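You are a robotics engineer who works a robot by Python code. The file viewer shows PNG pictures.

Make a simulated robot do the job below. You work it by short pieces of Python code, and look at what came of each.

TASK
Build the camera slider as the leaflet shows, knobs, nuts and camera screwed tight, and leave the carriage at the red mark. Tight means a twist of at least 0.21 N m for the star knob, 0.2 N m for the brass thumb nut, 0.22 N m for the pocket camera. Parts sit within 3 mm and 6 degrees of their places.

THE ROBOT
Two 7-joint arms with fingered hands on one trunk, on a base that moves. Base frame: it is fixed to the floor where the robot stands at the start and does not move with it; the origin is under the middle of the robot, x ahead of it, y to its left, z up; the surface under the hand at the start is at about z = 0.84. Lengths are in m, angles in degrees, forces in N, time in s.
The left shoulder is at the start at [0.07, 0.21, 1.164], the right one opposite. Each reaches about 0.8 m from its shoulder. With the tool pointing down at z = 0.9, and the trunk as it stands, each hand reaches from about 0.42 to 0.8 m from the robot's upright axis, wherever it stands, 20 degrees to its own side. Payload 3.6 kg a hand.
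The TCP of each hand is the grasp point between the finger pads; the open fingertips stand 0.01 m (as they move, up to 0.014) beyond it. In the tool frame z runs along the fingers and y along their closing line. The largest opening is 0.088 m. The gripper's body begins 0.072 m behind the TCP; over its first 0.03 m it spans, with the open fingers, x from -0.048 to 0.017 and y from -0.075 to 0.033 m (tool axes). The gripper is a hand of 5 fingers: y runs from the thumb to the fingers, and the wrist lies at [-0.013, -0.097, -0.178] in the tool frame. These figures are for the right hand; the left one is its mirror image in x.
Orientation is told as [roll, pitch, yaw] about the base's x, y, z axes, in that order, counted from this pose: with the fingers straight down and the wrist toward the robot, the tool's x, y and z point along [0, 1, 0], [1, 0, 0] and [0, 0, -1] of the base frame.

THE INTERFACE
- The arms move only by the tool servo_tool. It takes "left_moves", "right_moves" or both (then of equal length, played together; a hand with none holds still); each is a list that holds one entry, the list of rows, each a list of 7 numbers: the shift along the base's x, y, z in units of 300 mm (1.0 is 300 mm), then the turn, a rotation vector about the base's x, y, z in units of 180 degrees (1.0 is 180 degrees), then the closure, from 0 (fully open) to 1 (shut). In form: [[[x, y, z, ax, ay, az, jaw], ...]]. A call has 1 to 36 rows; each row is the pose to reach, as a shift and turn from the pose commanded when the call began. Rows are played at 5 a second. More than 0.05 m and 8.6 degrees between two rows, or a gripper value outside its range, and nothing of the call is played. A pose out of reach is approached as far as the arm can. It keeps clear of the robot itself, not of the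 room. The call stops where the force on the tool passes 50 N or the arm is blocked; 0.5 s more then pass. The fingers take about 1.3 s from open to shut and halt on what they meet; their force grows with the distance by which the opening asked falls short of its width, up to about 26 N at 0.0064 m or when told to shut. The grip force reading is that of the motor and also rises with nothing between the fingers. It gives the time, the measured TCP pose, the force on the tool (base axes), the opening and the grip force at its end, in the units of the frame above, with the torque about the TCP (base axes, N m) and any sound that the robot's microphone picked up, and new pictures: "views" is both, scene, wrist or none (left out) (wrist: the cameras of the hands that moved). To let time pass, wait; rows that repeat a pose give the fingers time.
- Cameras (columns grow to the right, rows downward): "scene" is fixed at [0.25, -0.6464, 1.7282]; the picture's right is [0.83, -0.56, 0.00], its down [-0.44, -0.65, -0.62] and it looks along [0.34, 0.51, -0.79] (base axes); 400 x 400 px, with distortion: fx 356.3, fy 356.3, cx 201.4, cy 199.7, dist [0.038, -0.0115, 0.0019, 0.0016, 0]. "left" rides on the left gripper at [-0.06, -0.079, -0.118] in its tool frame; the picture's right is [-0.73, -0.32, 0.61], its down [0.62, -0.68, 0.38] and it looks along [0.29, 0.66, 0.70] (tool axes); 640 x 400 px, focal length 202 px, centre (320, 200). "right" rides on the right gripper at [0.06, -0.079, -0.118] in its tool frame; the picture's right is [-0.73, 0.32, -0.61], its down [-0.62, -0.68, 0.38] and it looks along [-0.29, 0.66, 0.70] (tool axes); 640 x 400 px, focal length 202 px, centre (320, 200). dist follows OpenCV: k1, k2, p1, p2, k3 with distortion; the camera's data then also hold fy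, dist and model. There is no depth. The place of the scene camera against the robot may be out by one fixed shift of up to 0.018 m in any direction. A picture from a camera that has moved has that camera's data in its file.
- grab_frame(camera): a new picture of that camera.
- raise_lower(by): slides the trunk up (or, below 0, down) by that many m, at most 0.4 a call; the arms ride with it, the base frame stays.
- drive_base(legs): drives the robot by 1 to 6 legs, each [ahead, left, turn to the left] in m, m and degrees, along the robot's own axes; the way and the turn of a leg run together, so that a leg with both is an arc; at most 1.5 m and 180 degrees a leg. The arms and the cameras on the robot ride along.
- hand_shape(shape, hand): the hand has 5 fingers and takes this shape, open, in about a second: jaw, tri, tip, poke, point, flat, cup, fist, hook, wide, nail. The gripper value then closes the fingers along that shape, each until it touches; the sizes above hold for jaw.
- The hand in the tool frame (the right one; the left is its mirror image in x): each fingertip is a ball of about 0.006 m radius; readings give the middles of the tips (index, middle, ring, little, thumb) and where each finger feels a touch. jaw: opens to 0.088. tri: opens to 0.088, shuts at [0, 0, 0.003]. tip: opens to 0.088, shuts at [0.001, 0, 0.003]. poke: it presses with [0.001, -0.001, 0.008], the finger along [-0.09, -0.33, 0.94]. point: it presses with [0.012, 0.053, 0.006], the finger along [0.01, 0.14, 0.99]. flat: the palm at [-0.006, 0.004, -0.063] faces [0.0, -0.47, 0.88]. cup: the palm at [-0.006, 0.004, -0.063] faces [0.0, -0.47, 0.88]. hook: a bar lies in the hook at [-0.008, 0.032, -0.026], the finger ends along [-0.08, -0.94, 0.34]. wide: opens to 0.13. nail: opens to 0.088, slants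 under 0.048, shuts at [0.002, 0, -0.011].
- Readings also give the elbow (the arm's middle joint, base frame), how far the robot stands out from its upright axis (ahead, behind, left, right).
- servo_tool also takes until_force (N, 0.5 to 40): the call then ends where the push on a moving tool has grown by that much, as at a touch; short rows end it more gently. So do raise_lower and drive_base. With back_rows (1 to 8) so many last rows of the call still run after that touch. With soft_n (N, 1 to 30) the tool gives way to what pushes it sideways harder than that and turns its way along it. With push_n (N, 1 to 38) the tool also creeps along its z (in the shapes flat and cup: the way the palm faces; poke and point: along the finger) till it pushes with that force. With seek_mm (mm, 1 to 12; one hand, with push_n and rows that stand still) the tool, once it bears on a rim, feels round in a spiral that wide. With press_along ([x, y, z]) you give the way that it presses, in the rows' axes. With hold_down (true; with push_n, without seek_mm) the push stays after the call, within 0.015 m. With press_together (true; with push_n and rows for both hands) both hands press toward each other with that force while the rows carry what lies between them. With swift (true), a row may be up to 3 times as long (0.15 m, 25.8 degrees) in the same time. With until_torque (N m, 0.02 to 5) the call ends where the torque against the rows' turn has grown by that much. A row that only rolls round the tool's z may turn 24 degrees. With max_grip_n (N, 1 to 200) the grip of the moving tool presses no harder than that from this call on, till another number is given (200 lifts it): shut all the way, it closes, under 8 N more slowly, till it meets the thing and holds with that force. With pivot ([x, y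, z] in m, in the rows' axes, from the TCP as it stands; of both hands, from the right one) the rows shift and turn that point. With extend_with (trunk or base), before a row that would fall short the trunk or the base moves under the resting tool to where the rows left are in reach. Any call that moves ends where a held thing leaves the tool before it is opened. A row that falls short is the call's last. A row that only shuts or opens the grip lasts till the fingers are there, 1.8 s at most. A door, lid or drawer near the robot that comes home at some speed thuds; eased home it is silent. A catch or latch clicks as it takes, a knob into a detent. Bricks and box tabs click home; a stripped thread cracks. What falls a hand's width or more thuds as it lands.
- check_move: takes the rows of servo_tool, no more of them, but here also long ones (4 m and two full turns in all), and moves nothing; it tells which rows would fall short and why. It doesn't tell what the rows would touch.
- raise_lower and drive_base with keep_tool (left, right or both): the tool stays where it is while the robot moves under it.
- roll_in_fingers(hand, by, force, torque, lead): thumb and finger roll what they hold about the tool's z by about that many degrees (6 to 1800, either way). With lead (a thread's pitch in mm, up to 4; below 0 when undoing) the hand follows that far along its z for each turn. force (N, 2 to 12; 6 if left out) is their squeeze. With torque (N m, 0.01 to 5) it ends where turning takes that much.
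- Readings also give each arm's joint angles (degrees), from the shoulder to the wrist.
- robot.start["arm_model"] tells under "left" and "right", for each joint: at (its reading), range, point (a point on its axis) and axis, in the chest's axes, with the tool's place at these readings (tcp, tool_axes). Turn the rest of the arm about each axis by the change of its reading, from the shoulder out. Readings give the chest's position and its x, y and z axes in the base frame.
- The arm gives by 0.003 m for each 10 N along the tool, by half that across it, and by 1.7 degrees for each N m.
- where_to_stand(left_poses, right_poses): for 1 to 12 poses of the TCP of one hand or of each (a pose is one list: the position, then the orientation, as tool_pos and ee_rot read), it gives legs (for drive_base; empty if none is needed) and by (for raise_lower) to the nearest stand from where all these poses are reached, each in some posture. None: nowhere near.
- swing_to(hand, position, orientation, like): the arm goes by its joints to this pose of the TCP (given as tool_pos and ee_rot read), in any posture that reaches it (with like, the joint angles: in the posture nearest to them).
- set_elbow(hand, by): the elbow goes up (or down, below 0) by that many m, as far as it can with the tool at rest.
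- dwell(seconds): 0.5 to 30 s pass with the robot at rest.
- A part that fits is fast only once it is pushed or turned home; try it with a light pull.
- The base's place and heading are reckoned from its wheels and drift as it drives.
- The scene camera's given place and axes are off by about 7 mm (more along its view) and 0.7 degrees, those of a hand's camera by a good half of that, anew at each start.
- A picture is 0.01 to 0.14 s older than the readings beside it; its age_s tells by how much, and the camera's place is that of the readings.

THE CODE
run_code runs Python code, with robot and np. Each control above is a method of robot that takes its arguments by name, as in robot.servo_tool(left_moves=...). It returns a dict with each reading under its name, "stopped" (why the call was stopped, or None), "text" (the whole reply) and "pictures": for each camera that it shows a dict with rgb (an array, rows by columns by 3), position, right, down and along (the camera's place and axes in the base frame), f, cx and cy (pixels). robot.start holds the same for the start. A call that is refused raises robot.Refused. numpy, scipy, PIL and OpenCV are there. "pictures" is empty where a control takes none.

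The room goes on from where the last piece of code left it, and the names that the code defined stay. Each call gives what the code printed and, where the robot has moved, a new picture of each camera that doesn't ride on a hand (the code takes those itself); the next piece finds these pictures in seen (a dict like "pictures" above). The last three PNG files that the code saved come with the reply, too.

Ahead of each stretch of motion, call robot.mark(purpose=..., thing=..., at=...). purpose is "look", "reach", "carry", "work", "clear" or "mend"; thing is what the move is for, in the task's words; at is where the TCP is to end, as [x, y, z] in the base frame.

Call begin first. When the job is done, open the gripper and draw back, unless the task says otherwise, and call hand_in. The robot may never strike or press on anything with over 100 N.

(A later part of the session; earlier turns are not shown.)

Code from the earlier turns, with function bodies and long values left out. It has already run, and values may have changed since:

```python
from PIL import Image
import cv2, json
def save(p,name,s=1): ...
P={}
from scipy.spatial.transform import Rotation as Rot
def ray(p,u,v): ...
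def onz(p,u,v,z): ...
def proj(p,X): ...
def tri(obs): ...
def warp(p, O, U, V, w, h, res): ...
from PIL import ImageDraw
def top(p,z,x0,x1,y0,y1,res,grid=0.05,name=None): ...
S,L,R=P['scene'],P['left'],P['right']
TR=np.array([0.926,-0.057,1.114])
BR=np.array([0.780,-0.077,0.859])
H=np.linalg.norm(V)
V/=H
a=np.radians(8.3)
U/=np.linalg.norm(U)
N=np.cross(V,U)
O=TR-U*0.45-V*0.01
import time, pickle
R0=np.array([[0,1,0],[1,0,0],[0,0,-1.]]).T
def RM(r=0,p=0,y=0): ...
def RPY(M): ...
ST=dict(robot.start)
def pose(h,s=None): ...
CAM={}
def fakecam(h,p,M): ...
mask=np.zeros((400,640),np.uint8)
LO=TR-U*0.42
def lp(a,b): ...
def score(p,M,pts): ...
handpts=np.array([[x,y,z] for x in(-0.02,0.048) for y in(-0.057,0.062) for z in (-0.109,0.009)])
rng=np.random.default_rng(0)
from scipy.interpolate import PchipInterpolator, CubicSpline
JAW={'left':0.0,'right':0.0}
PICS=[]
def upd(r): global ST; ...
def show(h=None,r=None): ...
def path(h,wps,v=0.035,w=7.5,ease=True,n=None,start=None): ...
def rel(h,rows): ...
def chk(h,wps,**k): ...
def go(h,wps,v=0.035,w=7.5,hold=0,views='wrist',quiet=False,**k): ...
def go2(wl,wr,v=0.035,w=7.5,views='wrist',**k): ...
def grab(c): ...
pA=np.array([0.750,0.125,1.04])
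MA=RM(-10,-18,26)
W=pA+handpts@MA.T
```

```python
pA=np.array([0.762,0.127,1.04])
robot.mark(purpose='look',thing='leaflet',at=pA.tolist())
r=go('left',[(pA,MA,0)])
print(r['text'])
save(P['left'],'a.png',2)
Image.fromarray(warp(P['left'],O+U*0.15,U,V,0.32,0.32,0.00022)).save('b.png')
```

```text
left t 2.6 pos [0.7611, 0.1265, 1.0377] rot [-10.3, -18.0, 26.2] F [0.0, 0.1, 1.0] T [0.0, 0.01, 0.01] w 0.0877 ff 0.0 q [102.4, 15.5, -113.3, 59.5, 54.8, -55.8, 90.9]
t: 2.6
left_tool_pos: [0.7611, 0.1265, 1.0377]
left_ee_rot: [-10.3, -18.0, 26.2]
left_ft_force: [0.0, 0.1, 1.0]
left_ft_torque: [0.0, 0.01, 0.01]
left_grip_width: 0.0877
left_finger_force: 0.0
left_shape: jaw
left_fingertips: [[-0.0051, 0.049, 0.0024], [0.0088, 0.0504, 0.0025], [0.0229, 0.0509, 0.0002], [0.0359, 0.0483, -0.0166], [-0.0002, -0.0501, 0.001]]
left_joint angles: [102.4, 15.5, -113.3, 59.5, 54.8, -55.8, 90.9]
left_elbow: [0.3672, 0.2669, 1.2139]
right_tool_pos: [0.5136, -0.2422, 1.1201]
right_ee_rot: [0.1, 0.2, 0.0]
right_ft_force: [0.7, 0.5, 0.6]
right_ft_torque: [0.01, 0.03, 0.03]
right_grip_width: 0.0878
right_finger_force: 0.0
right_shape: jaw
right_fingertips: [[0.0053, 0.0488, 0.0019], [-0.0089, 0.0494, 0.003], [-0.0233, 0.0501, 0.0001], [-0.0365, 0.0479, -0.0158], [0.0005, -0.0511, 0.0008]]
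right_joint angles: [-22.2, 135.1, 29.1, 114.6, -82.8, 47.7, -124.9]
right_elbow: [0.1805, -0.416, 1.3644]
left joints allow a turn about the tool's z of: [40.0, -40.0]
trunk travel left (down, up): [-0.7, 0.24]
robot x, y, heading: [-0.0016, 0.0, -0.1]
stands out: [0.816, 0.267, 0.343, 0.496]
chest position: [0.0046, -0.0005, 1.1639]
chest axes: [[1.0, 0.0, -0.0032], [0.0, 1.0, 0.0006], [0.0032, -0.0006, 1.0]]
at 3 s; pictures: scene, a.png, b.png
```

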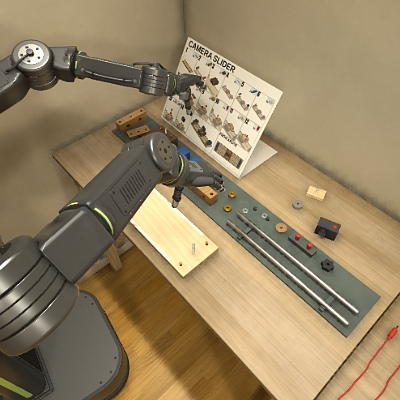

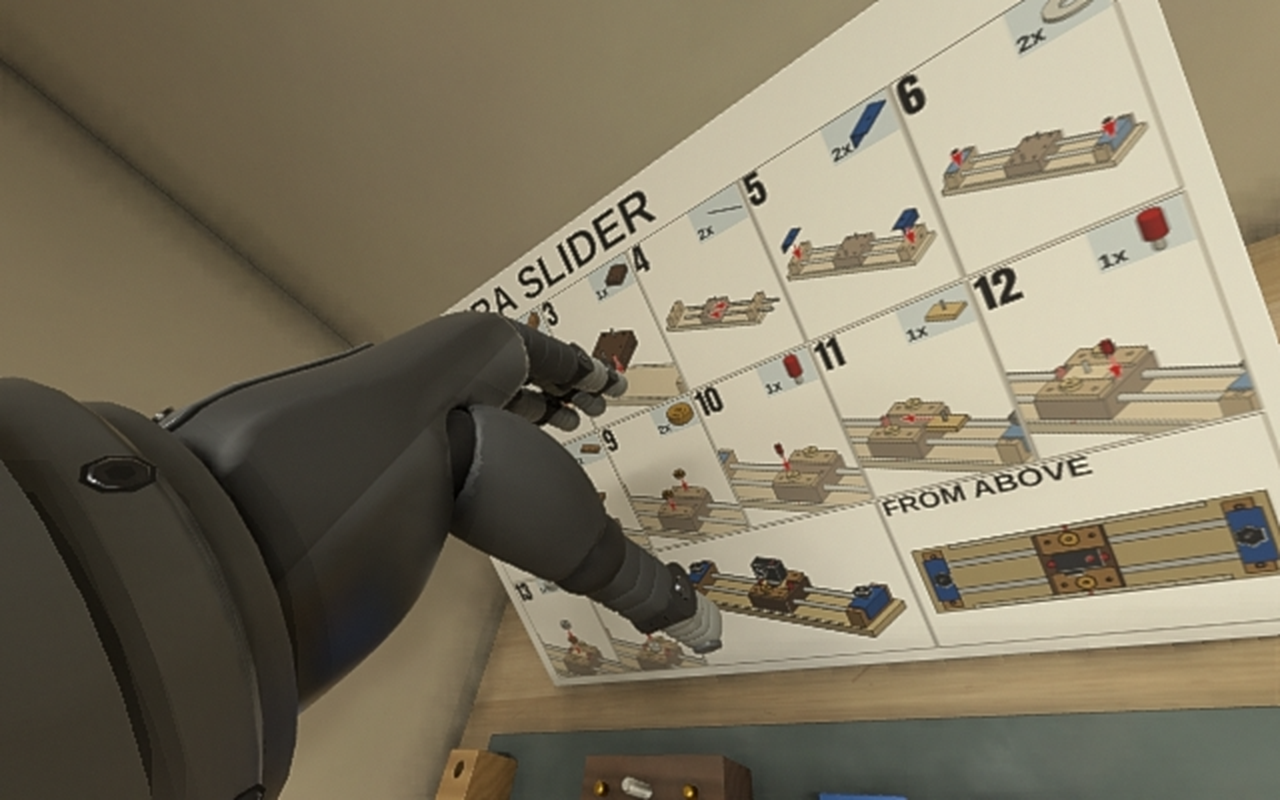

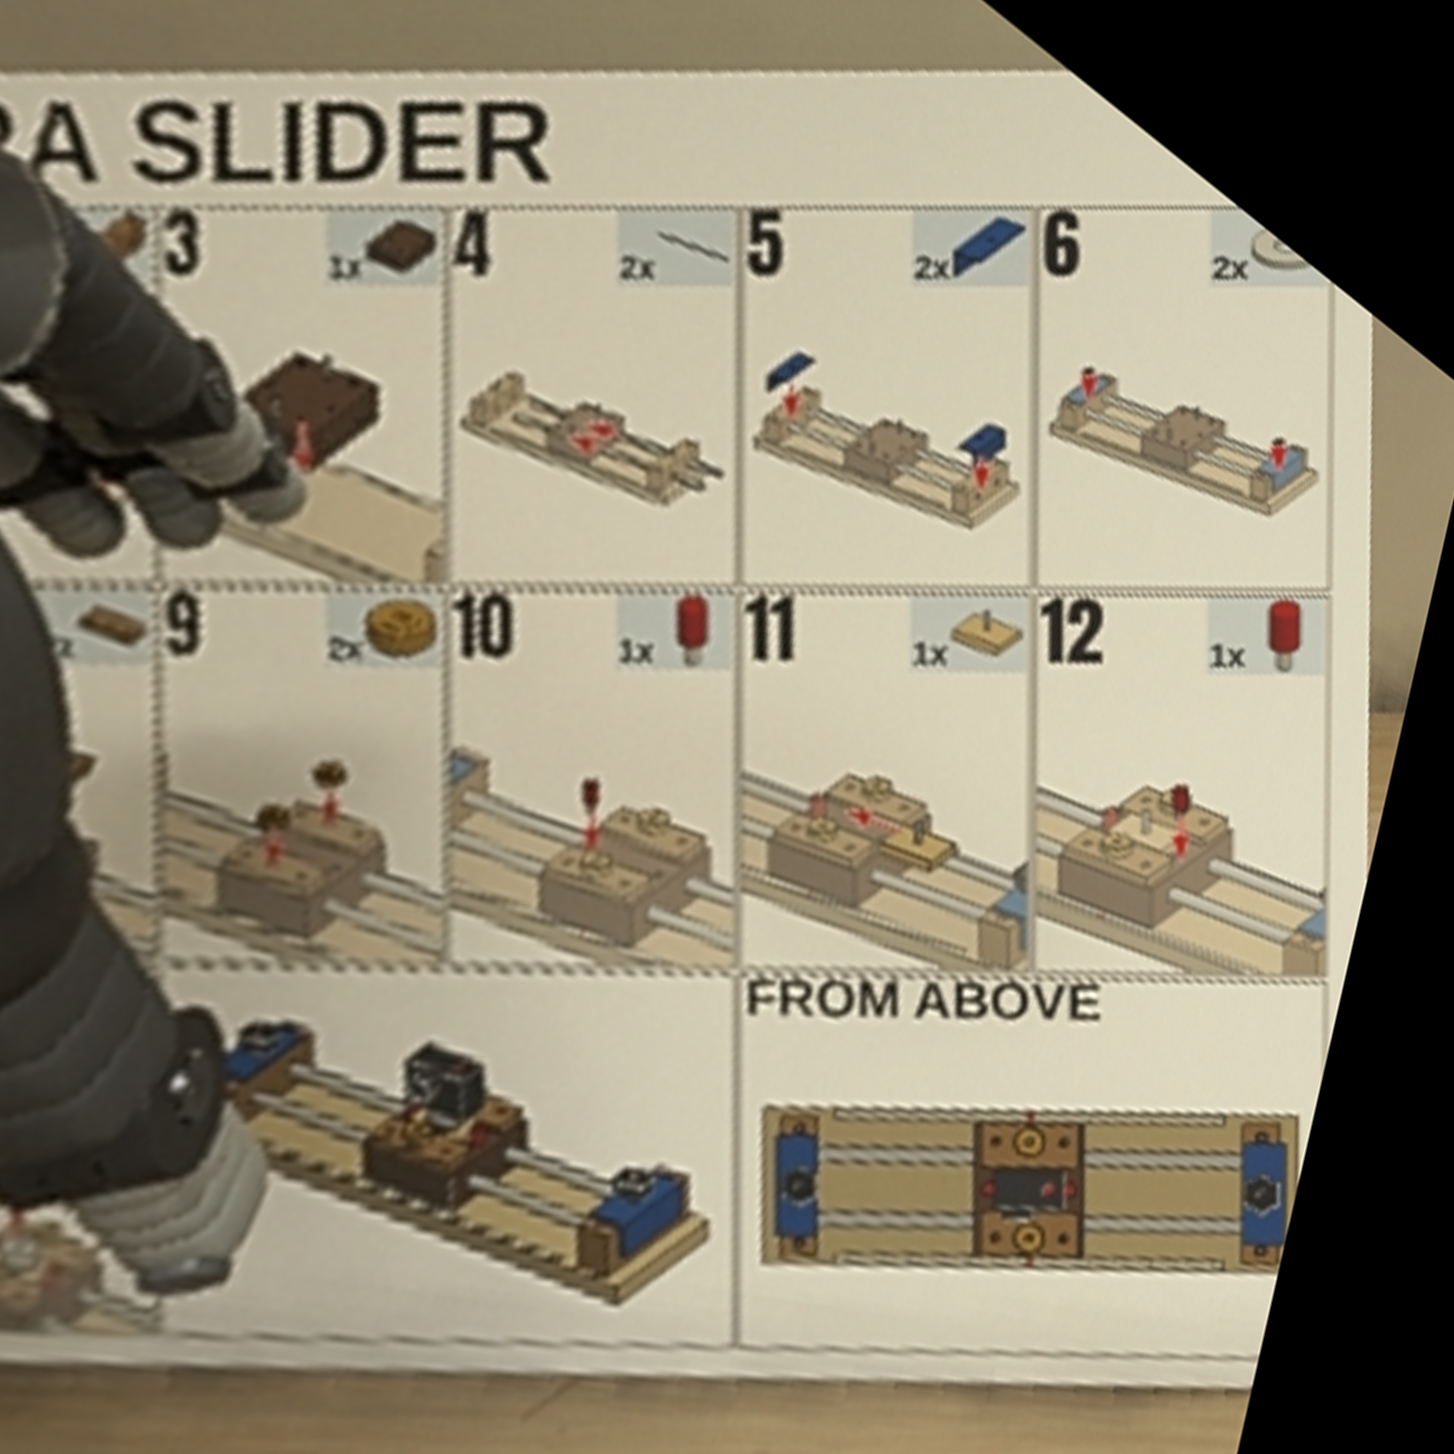

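```python
save(P['scene'],'a.png',4)
for uv in [(250,845),(300,810),(380,755),(400,742)]:
    print(onz(S,uv[0]/3,uv[1]/3,0.0))
for uv in [(158,462),(300,385),(480,293)]:
    print(onz(S,uv[0]/3,uv[1]/3,0.85))
print(tri([(S,552/3,100/3),(L,0,355/2)]))
for uv in [(547,0),(552,130)]: print(ray(S,uv[0]/3,uv[1]/3))
```

```text
[0.19608895 0.37624905 0.        ]
[0.29481608 0.38968482 0.        ]
[4.62016567e-01 4.10742389e-01 2.22044605e-16]
[0.50511717 0.41483962 0.        ]
[0.31943001 0.38403806 0.85      ]
[0.51097708 0.4182969  0.85      ]
[0.78921963 0.4572346  0.85      ]
(array([0.70429144, 0.17663013, 1.26609211]), [0.0369, 0.0369])
(array([ 0.25  , -0.6464,  1.7282]), array([ 0.47491719,  0.79121142, -0.38527672]))
(array([ 0.25  , -0.6464,  1.7282]), array([ 0.45373812,  0.75609265, -0.47164141]))
at 3 s; pictures: a.png
```

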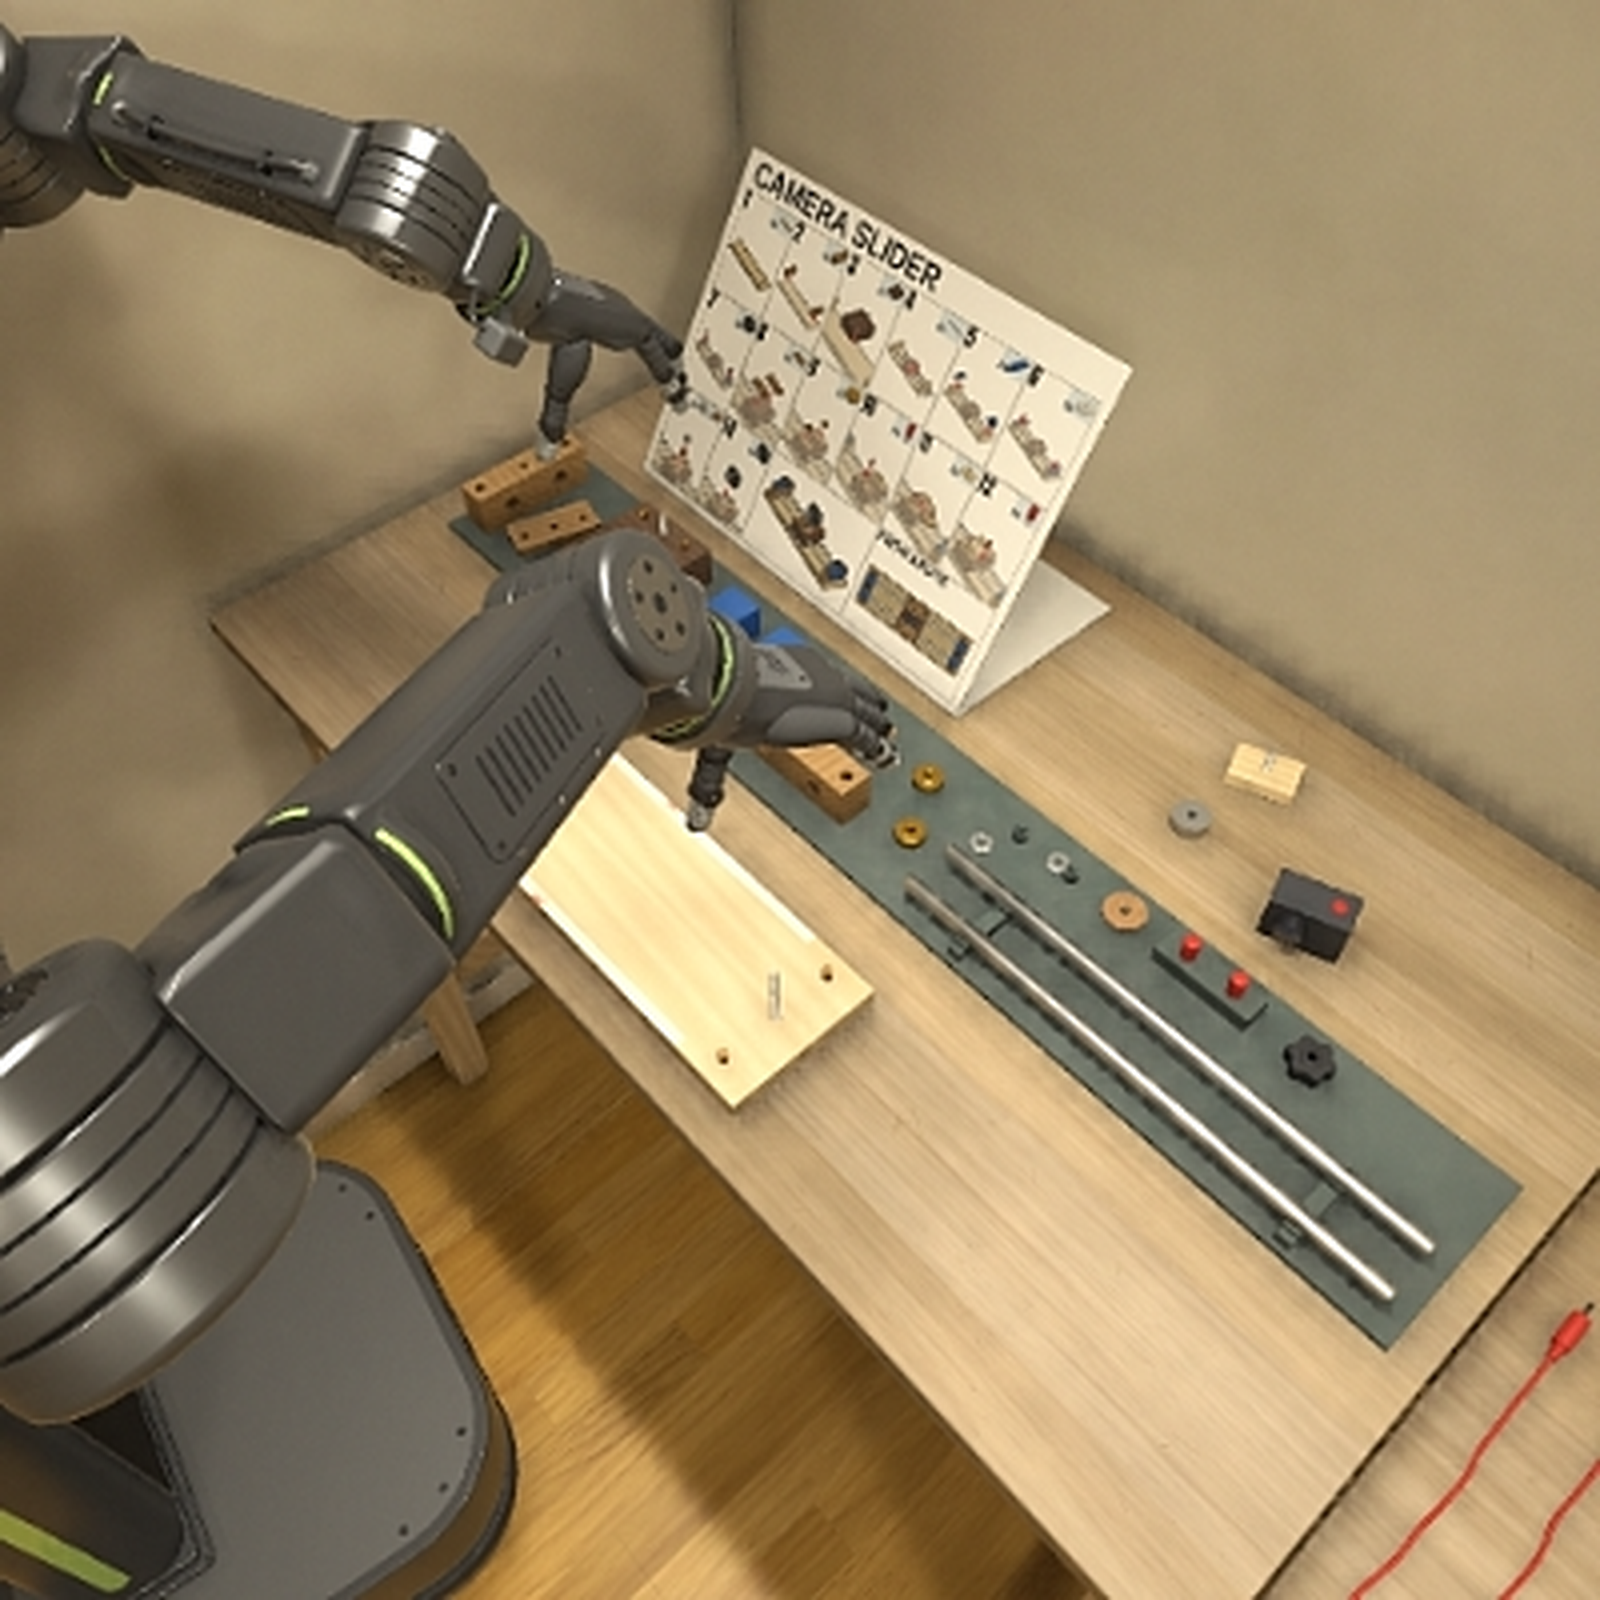

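```python
def hline(p,uvs):
    ds=[ray(p,*uv)[1] for uv in uvs]; d=np.mean([x[:2]/np.linalg.norm(x[:2]) for x in ds],0); return np.array(p['position'])[:2],d/np.linalg.norm(d)
ls=[hline(S,[(730/4,0),(738/4,150/4)]),hline(PICS[0],[(0,355/2),(150/2,392/2)]),hline(P['left'],[(0,60/2),(345/2,343/2)])]
print(ls)
A=np.zeros((2,2));b=np.zeros(2)
for o,d in ls: Mx=np.eye(2)-np.outer(d,d); A+=Mx; b+=Mx@o
corner=np.linalg.solve(A,b); print('corner',corner)
TH=np.radians(8.3); EA=np.array([np.cos(TH),np.sin(TH),0]); EB=np.array([-np.sin(TH),np.cos(TH),0])
print(corner@EA[:2],corner@EB[:2])
AM=robot.start['arm_model']
def fk(h,q):
    m=AM[h]; Rm=np.eye(3); t=np.zeros(3); pts=[];axs=[]
    for i in range(7):
        p=np.array(m['point'][i]); ax=np.array(m['axis'][i]); ax=ax/np.linalg.norm(ax)
        pts.append(Rm@p+t); axs.append(Rm@ax)
        an=np.radians(q[i]-m['at'][i]); K=np.array([[0,-ax[2],ax[1]],[ax[2],0,-ax[0]],[-ax[1],ax[0],0]])
        Ri=np.eye(3)+np.sin(an)*K+(1-np.cos(an))*K@K
        t=t+Rm@(p-Ri@p); Rm=Rm@Ri
    return Rm@np.array(m['tcp'])+t, Rm@np.array(m['tool_axes']).T, np.array(pts), np.array(axs)
def chest(): return np.array(ST['chest position']),np.array(ST['chest axes']).T
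c,Cm=chest(); p,M,pts,_=fk('left',ST['left_joint angles']); print(c+Cm@p,RPY(Cm@M),c+Cm@pts[3])
def ik(h,p,M,q0,it=60):
    q=np.array(q0,float); rg=np.array(AM[h]['range'])
    for k in range(it):
        pp,MM,pts,axs=fk(h,q)
        e=np.r_[p-pp,0.3*Rot.from_matrix(M@MM.T).as_rotvec()]
        if np.linalg.norm(e)<2e-4: return q,True
        J=np.vstack([np.cross(axs,pp-pts).T,0.3*axs.T])
        dq=J.T@np.linalg.solve(J@J.T+1e-4*np.eye(6),e)
        dq*=min(1,0.4/np.abs(dq).max())
        q=np.clip(q+np.degrees(dq),rg[:,0],rg[:,1])
    return q,False
def manifold(h,p,M,q0,steps=60,ds=4):
    # self-motion around q0
    q,ok=ik(h,p,M,q0)
    if not ok: return []
    rg=np.array(AM[h]['range']); out=[q]
    for sg in (1,-1):
        qq=q.copy(); prev=None
        for k in range(steps):
            pp,MM,pts,axs=fk(h,qq); J=np.vstack([np.cross(axs,pp-pts).T,0.3*axs.T]); n=np.linalg.svd(J)[2][-1]
            if prev is None: n=n*sg*np.sign(n[2])
            elif n@prev<0: n=-n
            prev=n; q2=qq+n*ds
            if (q2<rg[:,0]).any() or (q2>rg[:,1]).any(): break
            qq,ok=ik(h,p,M,q2,8)
            if not ok: break
            out.append(qq) if sg==1 else out.insert(0,qq)
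    return out
def margin(h,q):
    rg=np.array(AM[h]['range']); return np.minimum(q-rg[:,0],rg[:,1]-q).min()
t0=time.time()
for q in manifold('left',p,M,ST['left_joint angles'],ds=8): print(q.round(),(c+fk('left',q)[2][3]).round(3))
print(time.time()-t0)
```

```text
[(array([ 0.25  , -0.6464]), array([0.5156873 , 0.85677687])), (array([0.5124, 0.0184]), array([0.67498961, 0.73782723])), (array([0.6761, 0.0429]), array([0.50946241, 0.86049291]))]
corner [0.92578802 0.47043258]
0.9840009770274735 0.3318619305380494
[0.75940659 0.12798434 1.04086358] [-10.40196724 -18.1686909   26.05071085] [0.36942364 0.26663584 1.21771817]
[ 115.    5. -146.   60.   79.  -40.  100.] [0.359 0.22  1.275]
[ 114.    7. -141.   60.   74.  -43.   99.] [0.361 0.23  1.267]
[ 112.    9. -136.   60.   70.  -45.   98.] [0.363 0.239 1.259]
[ 110.   11. -130.   60.   66.  -48.   96.] [0.365 0.248 1.25 ]
[ 107.   13. -125.   60.   62.  -51.   95.] [0.366 0.255 1.24 ]
[ 105.   14. -119.   60.   59.  -53.   93.] [0.368 0.261 1.23 ]
[ 102.   16. -113.   60.   55.  -56.   91.] [0.369 0.267 1.219]
[ 100.   16. -108.   60.   51.  -58.   89.] [0.37  0.271 1.207]
[  97.   17. -102.   60.   47.  -60.   87.] [0.371 0.274 1.196]
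[ 94.  18. -96.  59.  44. -62.  84.] [0.372 0.275 1.184]
[ 91.  18. -90.  59.  40. -64.  82.] [0.372 0.276 1.172]
[ 89.  18. -85.  59.  36. -66.  80.] [0.372 0.276 1.16 ]
[ 86.  17. -79.  59.  32. -67.  77.] [0.372 0.274 1.148]
[ 83.  17. -73.  59.  29. -69.  74.] [0.372 0.271 1.137]
[ 80.  16. -68.  59.  25. -70.  72.] [0.372 0.267 1.125]
[ 78.  15. -62.  59.  21. -71.  69.] [0.371 0.262 1.114]
[ 75.  13. -57.  59.  17. -72.  66.] [0.37  0.256 1.104]
[ 73.  11. -51.  59.  13. -73.  63.] [0.369 0.249 1.094]
[ 71.  10. -46.  59.   9. -74.  60.] [0.367 0.241 1.084]
[ 69.   8. -40.  59.   4. -74.  57.] [0.366 0.232 1.076]
[ 67.   5. -35.  59.   0. -74.  54.] [0.364 0.222 1.068]
[ 66.   3. -30.  60.  -4. -74.  51.] [0.362 0.211 1.062]
[ 64.   0. -24.  60.  -8. -74.  48.] [0.36  0.2   1.057]
[ 63.  -2. -19.  60. -13. -73.  44.] [0.358 0.188 1.052]
[ 63.  -5. -14.  60. -17. -72.  41.] [0.355 0.176 1.049]
[ 62.  -8.  -9.  60. -21. -71.  38.] [0.353 0.163 1.048]
[ 62. -11.  -3.  60. -25. -70.  35.] [0.35  0.15  1.048]
[ 62. -14.   2.  60. -29. -69.  32.] [0.348 0.138 1.049]
[ 62. -17.   7.  60. -34. -67.  30.] [0.345 0.125 1.051]
[ 62. -20.  13.  60. -38. -65.  27.] [0.343 0.114 1.055]
[ 63. -22.  18.  60. -42. -63.  24.] [0.34  0.102 1.06 ]
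0.10224413871765137
at 3 s; pictures: none, as the robot has not moved
```

```python
seeds={'left':[[102,15,-113,60,55,-56,91],[60,40,-60,90,0,-40,0],[80,60,-90,100,60,-60,150],[80,60,-90,100,90,-60,-30],[40,30,-30,80,-40,-50,120],[118,28,-105,92,81,-71,66]],
       'right':[[-22,135,29,114,-83,47,-124]]}
print(fk('right',[102,15,113,60,-55,-56,-91])[0],fk('right',[102,15,-113,60,55,-56,91])[0],fk('right',[102,15,113,60,-55,56,-91])[0])
for q in ([102,15,113,60,-55,-56,-91],[102,15,113,60,-55,56,-91],[102,15,-113,60,55,-56,91],[102,15,-113,60,55,56,91]):
    p,M,pts,_=fk('right',q); print(q,p.round(3),RPY(M).round(),pts[3].round(3))
p,M,_,_=fk('right',ST['right_joint angles'])
for q in manifold('right',p,M,ST['right_joint angles'],ds=15): print(q.round(),(c+fk('right',q)[2][3]).round(3))
```

```text
[ 0.62535796 -0.58597576 -0.15540055] [ 0.75135572 -0.11763499 -0.12621504] [ 0.38242418 -0.74857896  0.00348477]
[102, 15, 113, 60, -55, -56, -91] [ 0.625 -0.586 -0.155] [ -4. -19.  -6.] [ 0.352 -0.315  0.05 ]
[102, 15, 113, 60, -55, 56, -91] [ 0.382 -0.749  0.003] [-61. -54. -70.] [ 0.352 -0.315  0.05 ]
[102, 15, -113, 60, 55, -56, 91] [ 0.751 -0.118 -0.126] [ 10. -18. -25.] [ 0.365 -0.263  0.053]
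[102, 15, -113, 60, 55, 56, 91] [0.583 0.099 0.063] [ 68. -59.  35.] [ 0.365 -0.263  0.053]
[ -18.  142.   21.  115.  -77.   40. -127.] [ 0.173 -0.392  1.391]
[ -22.  135.   29.  115.  -83.   48. -125.] [ 0.18  -0.417  1.366]
[ -28.  129.   38.  115.  -88.   55. -124.] [ 0.188 -0.436  1.338]
[ -35.  125.   48.  115.  -91.   61. -124.] [ 0.197 -0.449  1.312]
[ -43.  122.   58.  115.  -95.   67. -124.] [ 0.206 -0.458  1.288]
[ -51.  119.   69.  115.  -97.   72. -125.] [ 0.214 -0.464  1.266]
[ -60.  118.   80.  115. -100.   77. -126.] [ 0.221 -0.467  1.246]
at 3 s; pictures: none, as the robot has not moved
```

```python
def best(h,p,M,elb=None):
    out=None
    for s in seeds['left'][:5]:
        ms=manifold(h,p,M,s,ds=12,steps=14)
        ms=[q for q in ms if q[1]<88 and q[5]<60 and (elb is None or elb(fk(h,q)[2][3]))]
        if ms:
            q=max(ms,key=lambda q:margin(h,q)); 
            if out is None or margin(h,q)>margin(h,out): out=q
            break
    return out
t0=time.time()
for dz in (0.0,0.1,0.2):
  for yaw in (-90,0,90):
    print('trunk',dz,'yaw',yaw)
    for a_ in (0.8,0.7,0.6,0.5,0.4):
        row=[]
        for b_ in (0.45,0.35,0.2,0.05,-0.1,-0.25):
            q=best('left',np.array([a_,b_,0.88-1.164-dz]),RM(0,0,yaw),elb=lambda e:e[1]>0.17)
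            row.append('  .' if q is None else '%3d'%margin('left',q))
        print('   ',a_,' '.join(row))
print(time.time()-t0)
```

```text
trunk 0.0 yaw -90
    0.8   .   .   .   .   .   .
    0.7   .   .   .   .   .   .
    0.6   .   .  16  24   .   .
    0.5   .  16  29  37  34   .
    0.4   8   8  29  28  40   .
trunk 0.0 yaw 0
    0.8   .   .   .   .   .   .
    0.7   .  41  37  31   .   .
    0.6  43  38  32  26   .   .
    0.5  43  32  23  19  10   .
    0.4   .   .   3  11   .   .
trunk 0.0 yaw 90
    0.8   .   .   .   .   .   .
    0.7   .   .   .   .   .   .
    0.6   8   4   0   .   .   .
    0.5   2   0   0   .   .   .
    0.4   .   .   .   .   .   .
trunk 0.1 yaw -90
    0.8   .   .   .   .   .   .
    0.7   .   .   .   .   .   .
    0.6   .   .  16  27   .   .
    0.5   .  21  34  39  30   .
    0.4  17  28  39  38   9   .
trunk 0.1 yaw 0
    0.8   .   .   .   .   .   .
    0.7   .  25  42  22   .   .
    0.6  52  46  37  29   .   .
    0.5  55  42  27  20  12   .
    0.4   .  23  15   8   .   .
trunk 0.1 yaw 90
    0.8   .   .   .   .   .   .
    0.7   .   .   .   .   .   .
    0.6  13   9   .   .   .   .
    0.5  10   4   5   .   .   .
    0.4   4   0   .   .   .   .
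trunk 0.2 yaw -90
    0.8   .   .   .   .   .   .
    0.7   .   .   .   .   .   .
    0.6   .   .   .   .   .   .
    0.5   .  15  36  43  20   .
    0.4  15  33  44  39  19   .
trunk 0.2 yaw 0
    0.8   .   .   .   .   .   .
    0.7   .   .   .   .   .   .
    0.6  30  54  44  34   .   .
    0.5  64  53  34  24   .   .
    0.4  53  40  24  15   3   .
trunk 0.2 yaw 90
    0.8   .   .   .   .   .   .
    0.7   .   .   .   .   .   .
    0.6   .   .   .   .   .   .
    0.5  17  11   7   .   .   .
    0.4  14   5   .   .   .   .
42.33436965942383
at 3 s; pictures: none, as the robot has not moved
```

```python
robot.mark(purpose='reach',thing='end block',at=[0.63,0.37,0.95])
r=upd(robot.drive_base(legs=[[0.036,-0.218,8.4]],keep_tool='left'))
print(r['text'])
save(grab('left'),'a.png',2); save(grab('right'),'b.png',2)
```

```text
t: 7.7
left_tool_pos: [0.7607, 0.138, 1.0386]
left_ee_rot: [-10.0, -18.0, 26.5]
left_ft_force: [0.3, 0.0, -0.9]
left_ft_torque: [0.03, -0.01, -0.01]
left_grip_width: 0.0877
left_finger_force: 0.0
left_shape: jaw
left_fingertips: [[-0.0051, 0.049, 0.0024], [0.0088, 0.0504, 0.0025], [0.0229, 0.0509, 0.0002], [0.0359, 0.0483, -0.0166], [-0.0002, -0.0501, 0.001]]
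left_joint angles: [103.8, 33.5, -113.3, 68.4, 56.7, -43.2, 77.1]
left_elbow: [0.3294, 0.1946, 1.2175]
right_tool_pos: [0.5946, -0.3711, 1.1184]
right_ee_rot: [0.1, 0.0, 8.5]
right_ft_force: [-0.2, 0.0, 0.0]
right_ft_torque: [0.04, 0.03, 0.06]
right_grip_width: 0.0878
right_finger_force: 0.0
right_shape: jaw
right_fingertips: [[0.0053, 0.0488, 0.0019], [-0.0089, 0.0494, 0.003], [-0.0233, 0.0501, 0.0001], [-0.0365, 0.0479, -0.0158], [0.0005, -0.0511, 0.0008]]
right_joint angles: [-22.1, 135.0, 29.1, 114.6, -82.8, 47.7, -125.0]
right_elbow: [0.2933, -0.595, 1.3655]
trunk travel left (down, up): [-0.699, 0.241]
robot x, y, heading: [0.0521, -0.2095, 8.6]
stands out: [0.808, 0.267, 0.433, 0.496]
chest position: [0.055, -0.2074, 1.1629]
chest axes: [[0.9888, 0.1493, -0.0029], [-0.1493, 0.9888, -0.0001], [0.0029, 0.0006, 1.0]]
at 8 s; pictures: scene, a.png, b.png
```

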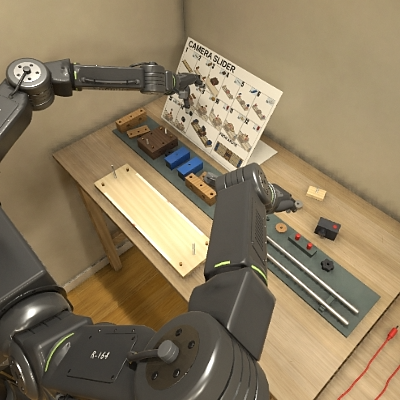

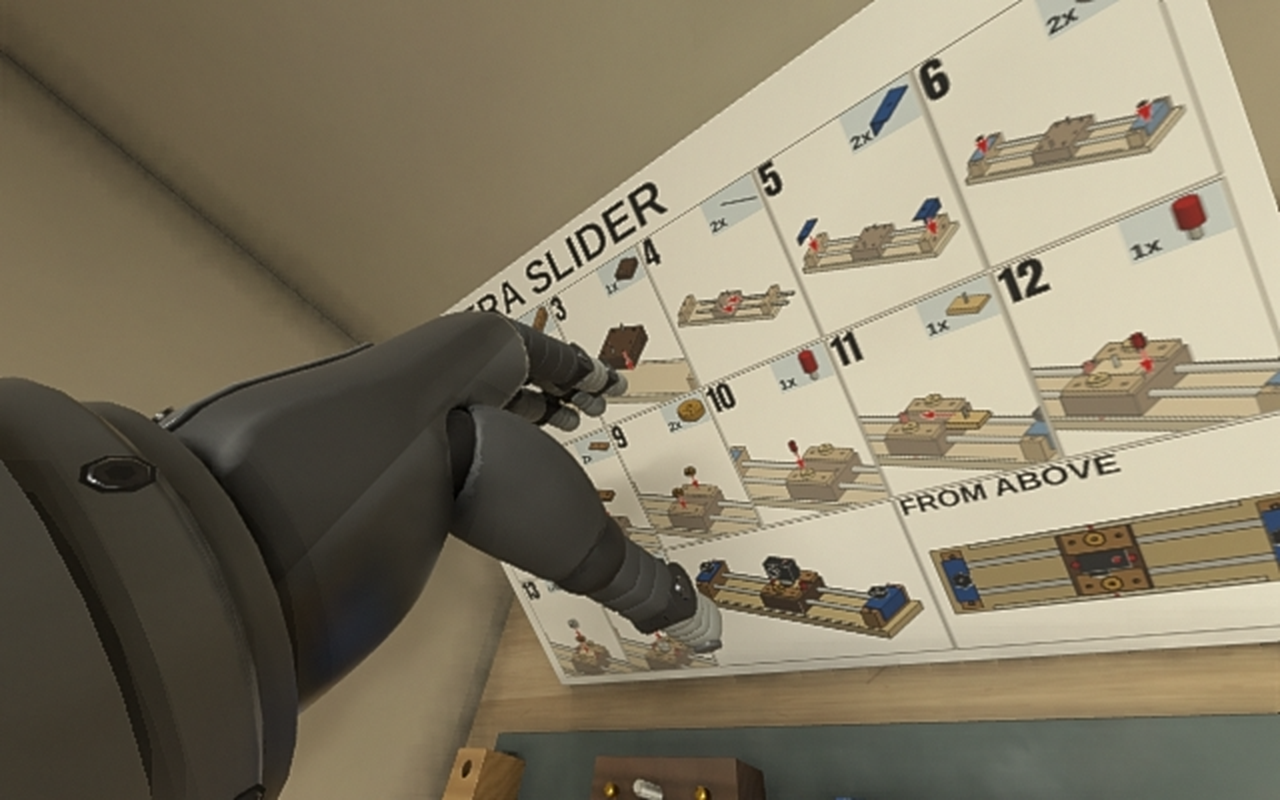

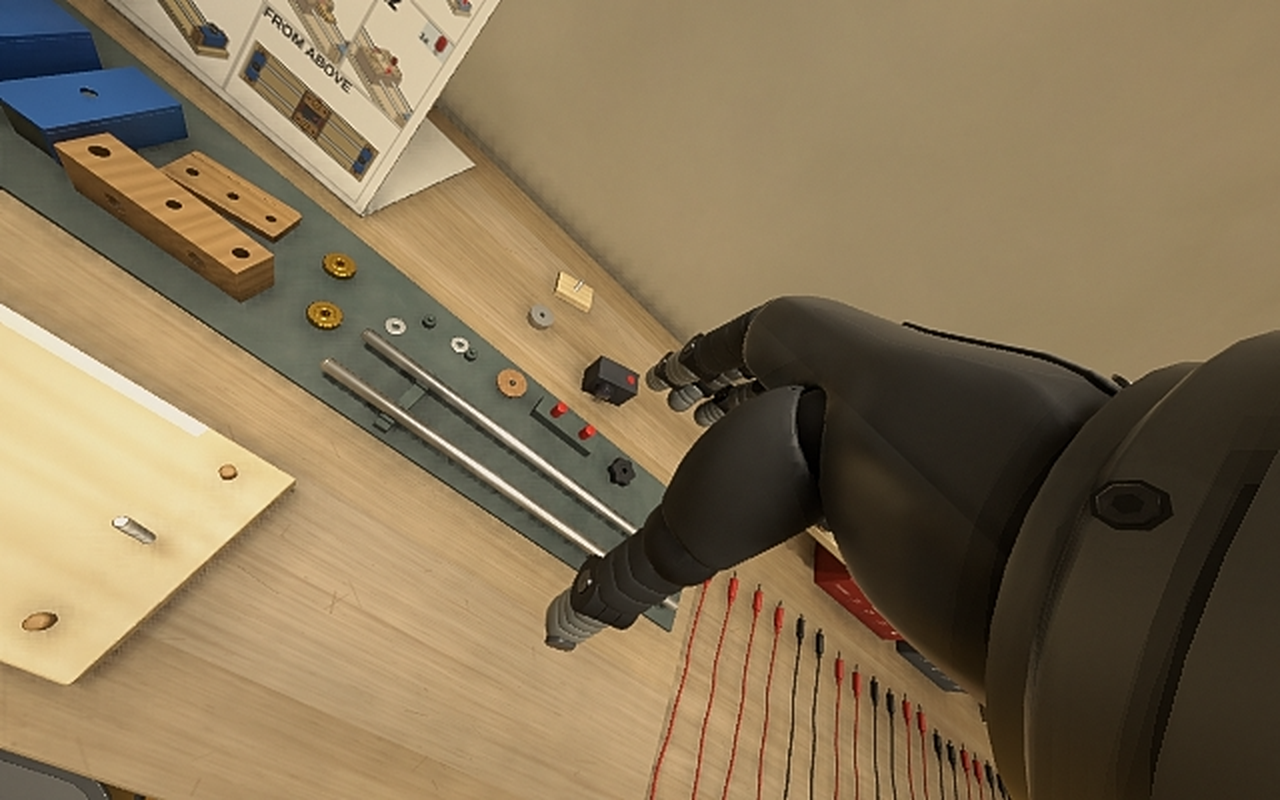

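```python
SC1=seen['scene']
def T(a,b,z): return EA*a+EB*b+np.array([0,0,z])
def AB(p): p=np.asarray(p); return np.array([p@EA,p@EB,p[2]])
pB=np.array([0.728,0.315,1.032]); MB=RM(-8,-18,26)
W=pB+handpts@MB.T; print(((W-TR)@N).min(),W[:,2].min(),(W@EB).max())
print(chk('left',[(pB,MB,0)]))
robot.mark(purpose='look',thing='leaflet',at=pB.tolist())
r=go('left',[(pB,MB,0)])
print(AB(ST['left_elbow']),ST['stands out'])
save(P['left'],'a.png',2)
Image.fromarray(warp(P['left'],O,U,V,0.32,0.32,0.00022)).save('b.png')
```

```text
0.0330419974836691 0.9995564719647954 0.2747578379311629
every row is in reach
left fingertips at the last pose, as now bent (base frame): [[0.772, 0.33, 1.045], [0.768, 0.343, 1.042], [0.761, 0.355, 1.043], [0.749, 0.366, 1.056], [0.685, 0.293, 1.015]]
left t 9.9 pos [0.7274, 0.3172, 1.0327] rot [-7.9, -17.9, 25.9] F [0.1, -0.4, 0.3] T [0.01, -0.01, 0.02] w 0.0877 ff 0.1 q [100.6, 45.6, -110.5, 53.4, 79.0, -32.0, 39.3]
[0.32329435 0.19679169 1.1945    ] [0.804, 0.267, 0.483, 0.495]
at 10 s; pictures: scene, a.png, b.png
```

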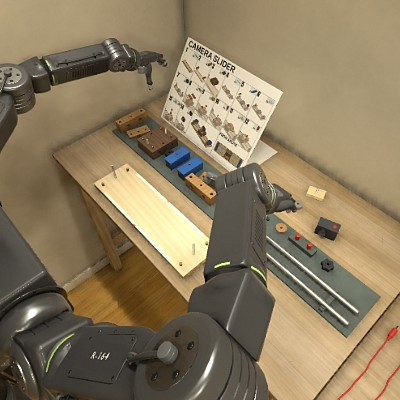

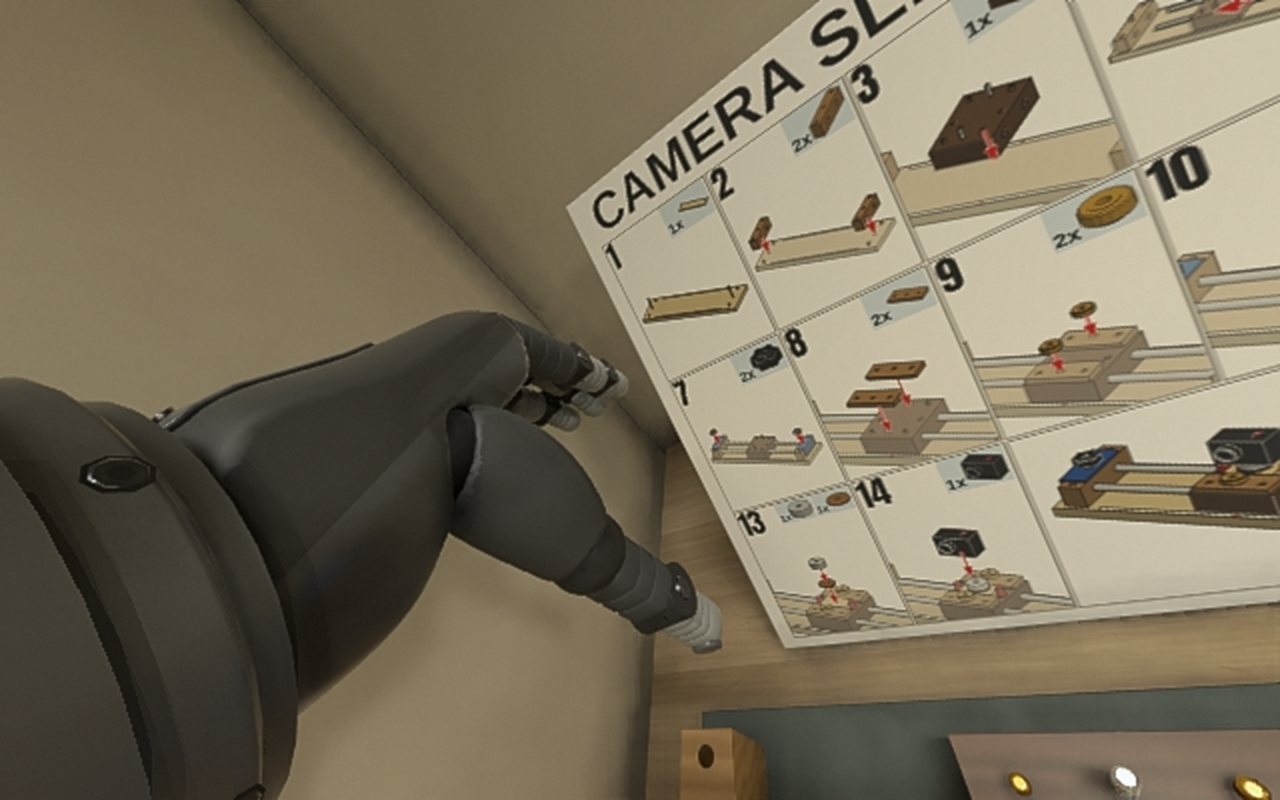

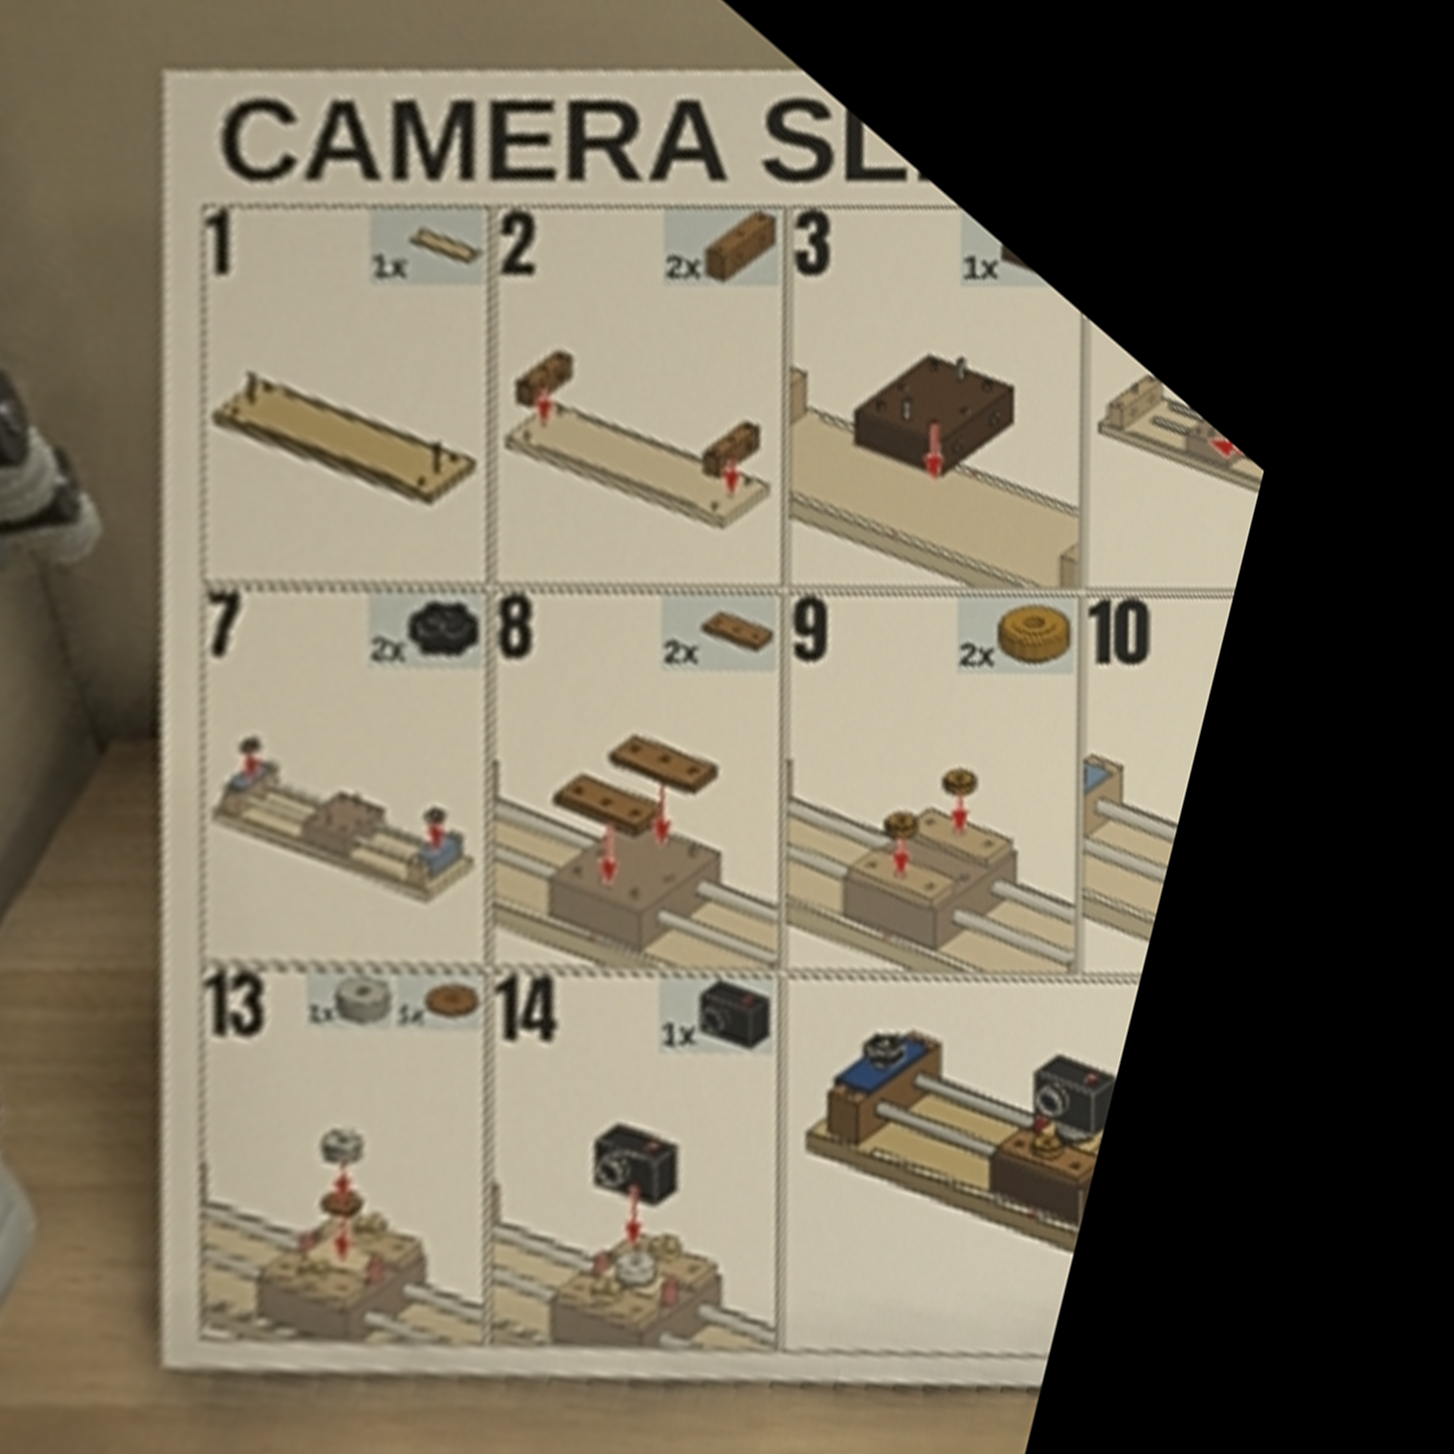

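```python
for p in PICS:
    t=p['tM'].T@(p['position']-p['tp']); C=p['tM'].T@np.array([p['right'],p['down'],p['along']]).T
    print(p['id'],p['hand'],p['t'],t.round(4),np.degrees(Rot.from_matrix(C@CAM[p['hand']][1].T).as_rotvec()).round(2))
def ttop(p,z,a0,a1,b0,b1,res,grid=0.05,name=None):
    a=warp(p,T(a1,b1,z),-EB,-EA,b1-b0,a1-a0,res)
    im=Image.fromarray(a); d=ImageDraw.Draw(im)
    if grid:
        for x in np.arange(np.ceil(a0/grid)*grid,a1,grid):
            j=(a1-x)/res; d.line([(0,j),(8,j)],fill=(255,0,0)); d.text((10,j-5),'%.3f'%x,fill=(255,0,0))
            for y in np.arange(np.ceil(b0/grid)*grid,b1,grid):
                i=(b1-y)/res; d.line([(i-2,j),(i+2,j)],fill=(255,0,255)); d.line([(i,j-2),(i,j+2)],fill=(255,0,255))
        for y in np.arange(np.ceil(b0/grid)*grid,b1,grid):
            i=(b1-y)/res; d.line([(i,0),(i,8)],fill=(255,0,0)); d.text((i-14,10),'%.3f'%y,fill=(255,0,0))
    if name: im.save(name)
    return im
ttop(PICS[0],0.895,0.55,0.78,-0.25,0.35,0.0004,0.05,'a.png')
ttop(seen['scene'],0.86,0.35,0.78,-0.35,0.35,0.0005,0.05,'b.png')
```

```text
0 left 0.0 [-0.0585 -0.0774 -0.1159] [-0. -0.  0.]
1 right 0.0 [ 0.0594 -0.0792 -0.1164] [0. 0. 0.]
2 left 2.6 [-0.0593 -0.0782 -0.1169] [ 0.09 -0.03  0.07]
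3 left 7.7 [-0.0601 -0.0805 -0.1167] [ 0.06  0.   -0.09]
4 right 7.7 [ 0.0608 -0.0776 -0.1193] [ 0.14 -0.07  0.03]
5 left 9.9 [-0.0609 -0.079  -0.117 ] [-0.09  0.16 -0.13]
at 10 s; pictures: a.png, b.png
```

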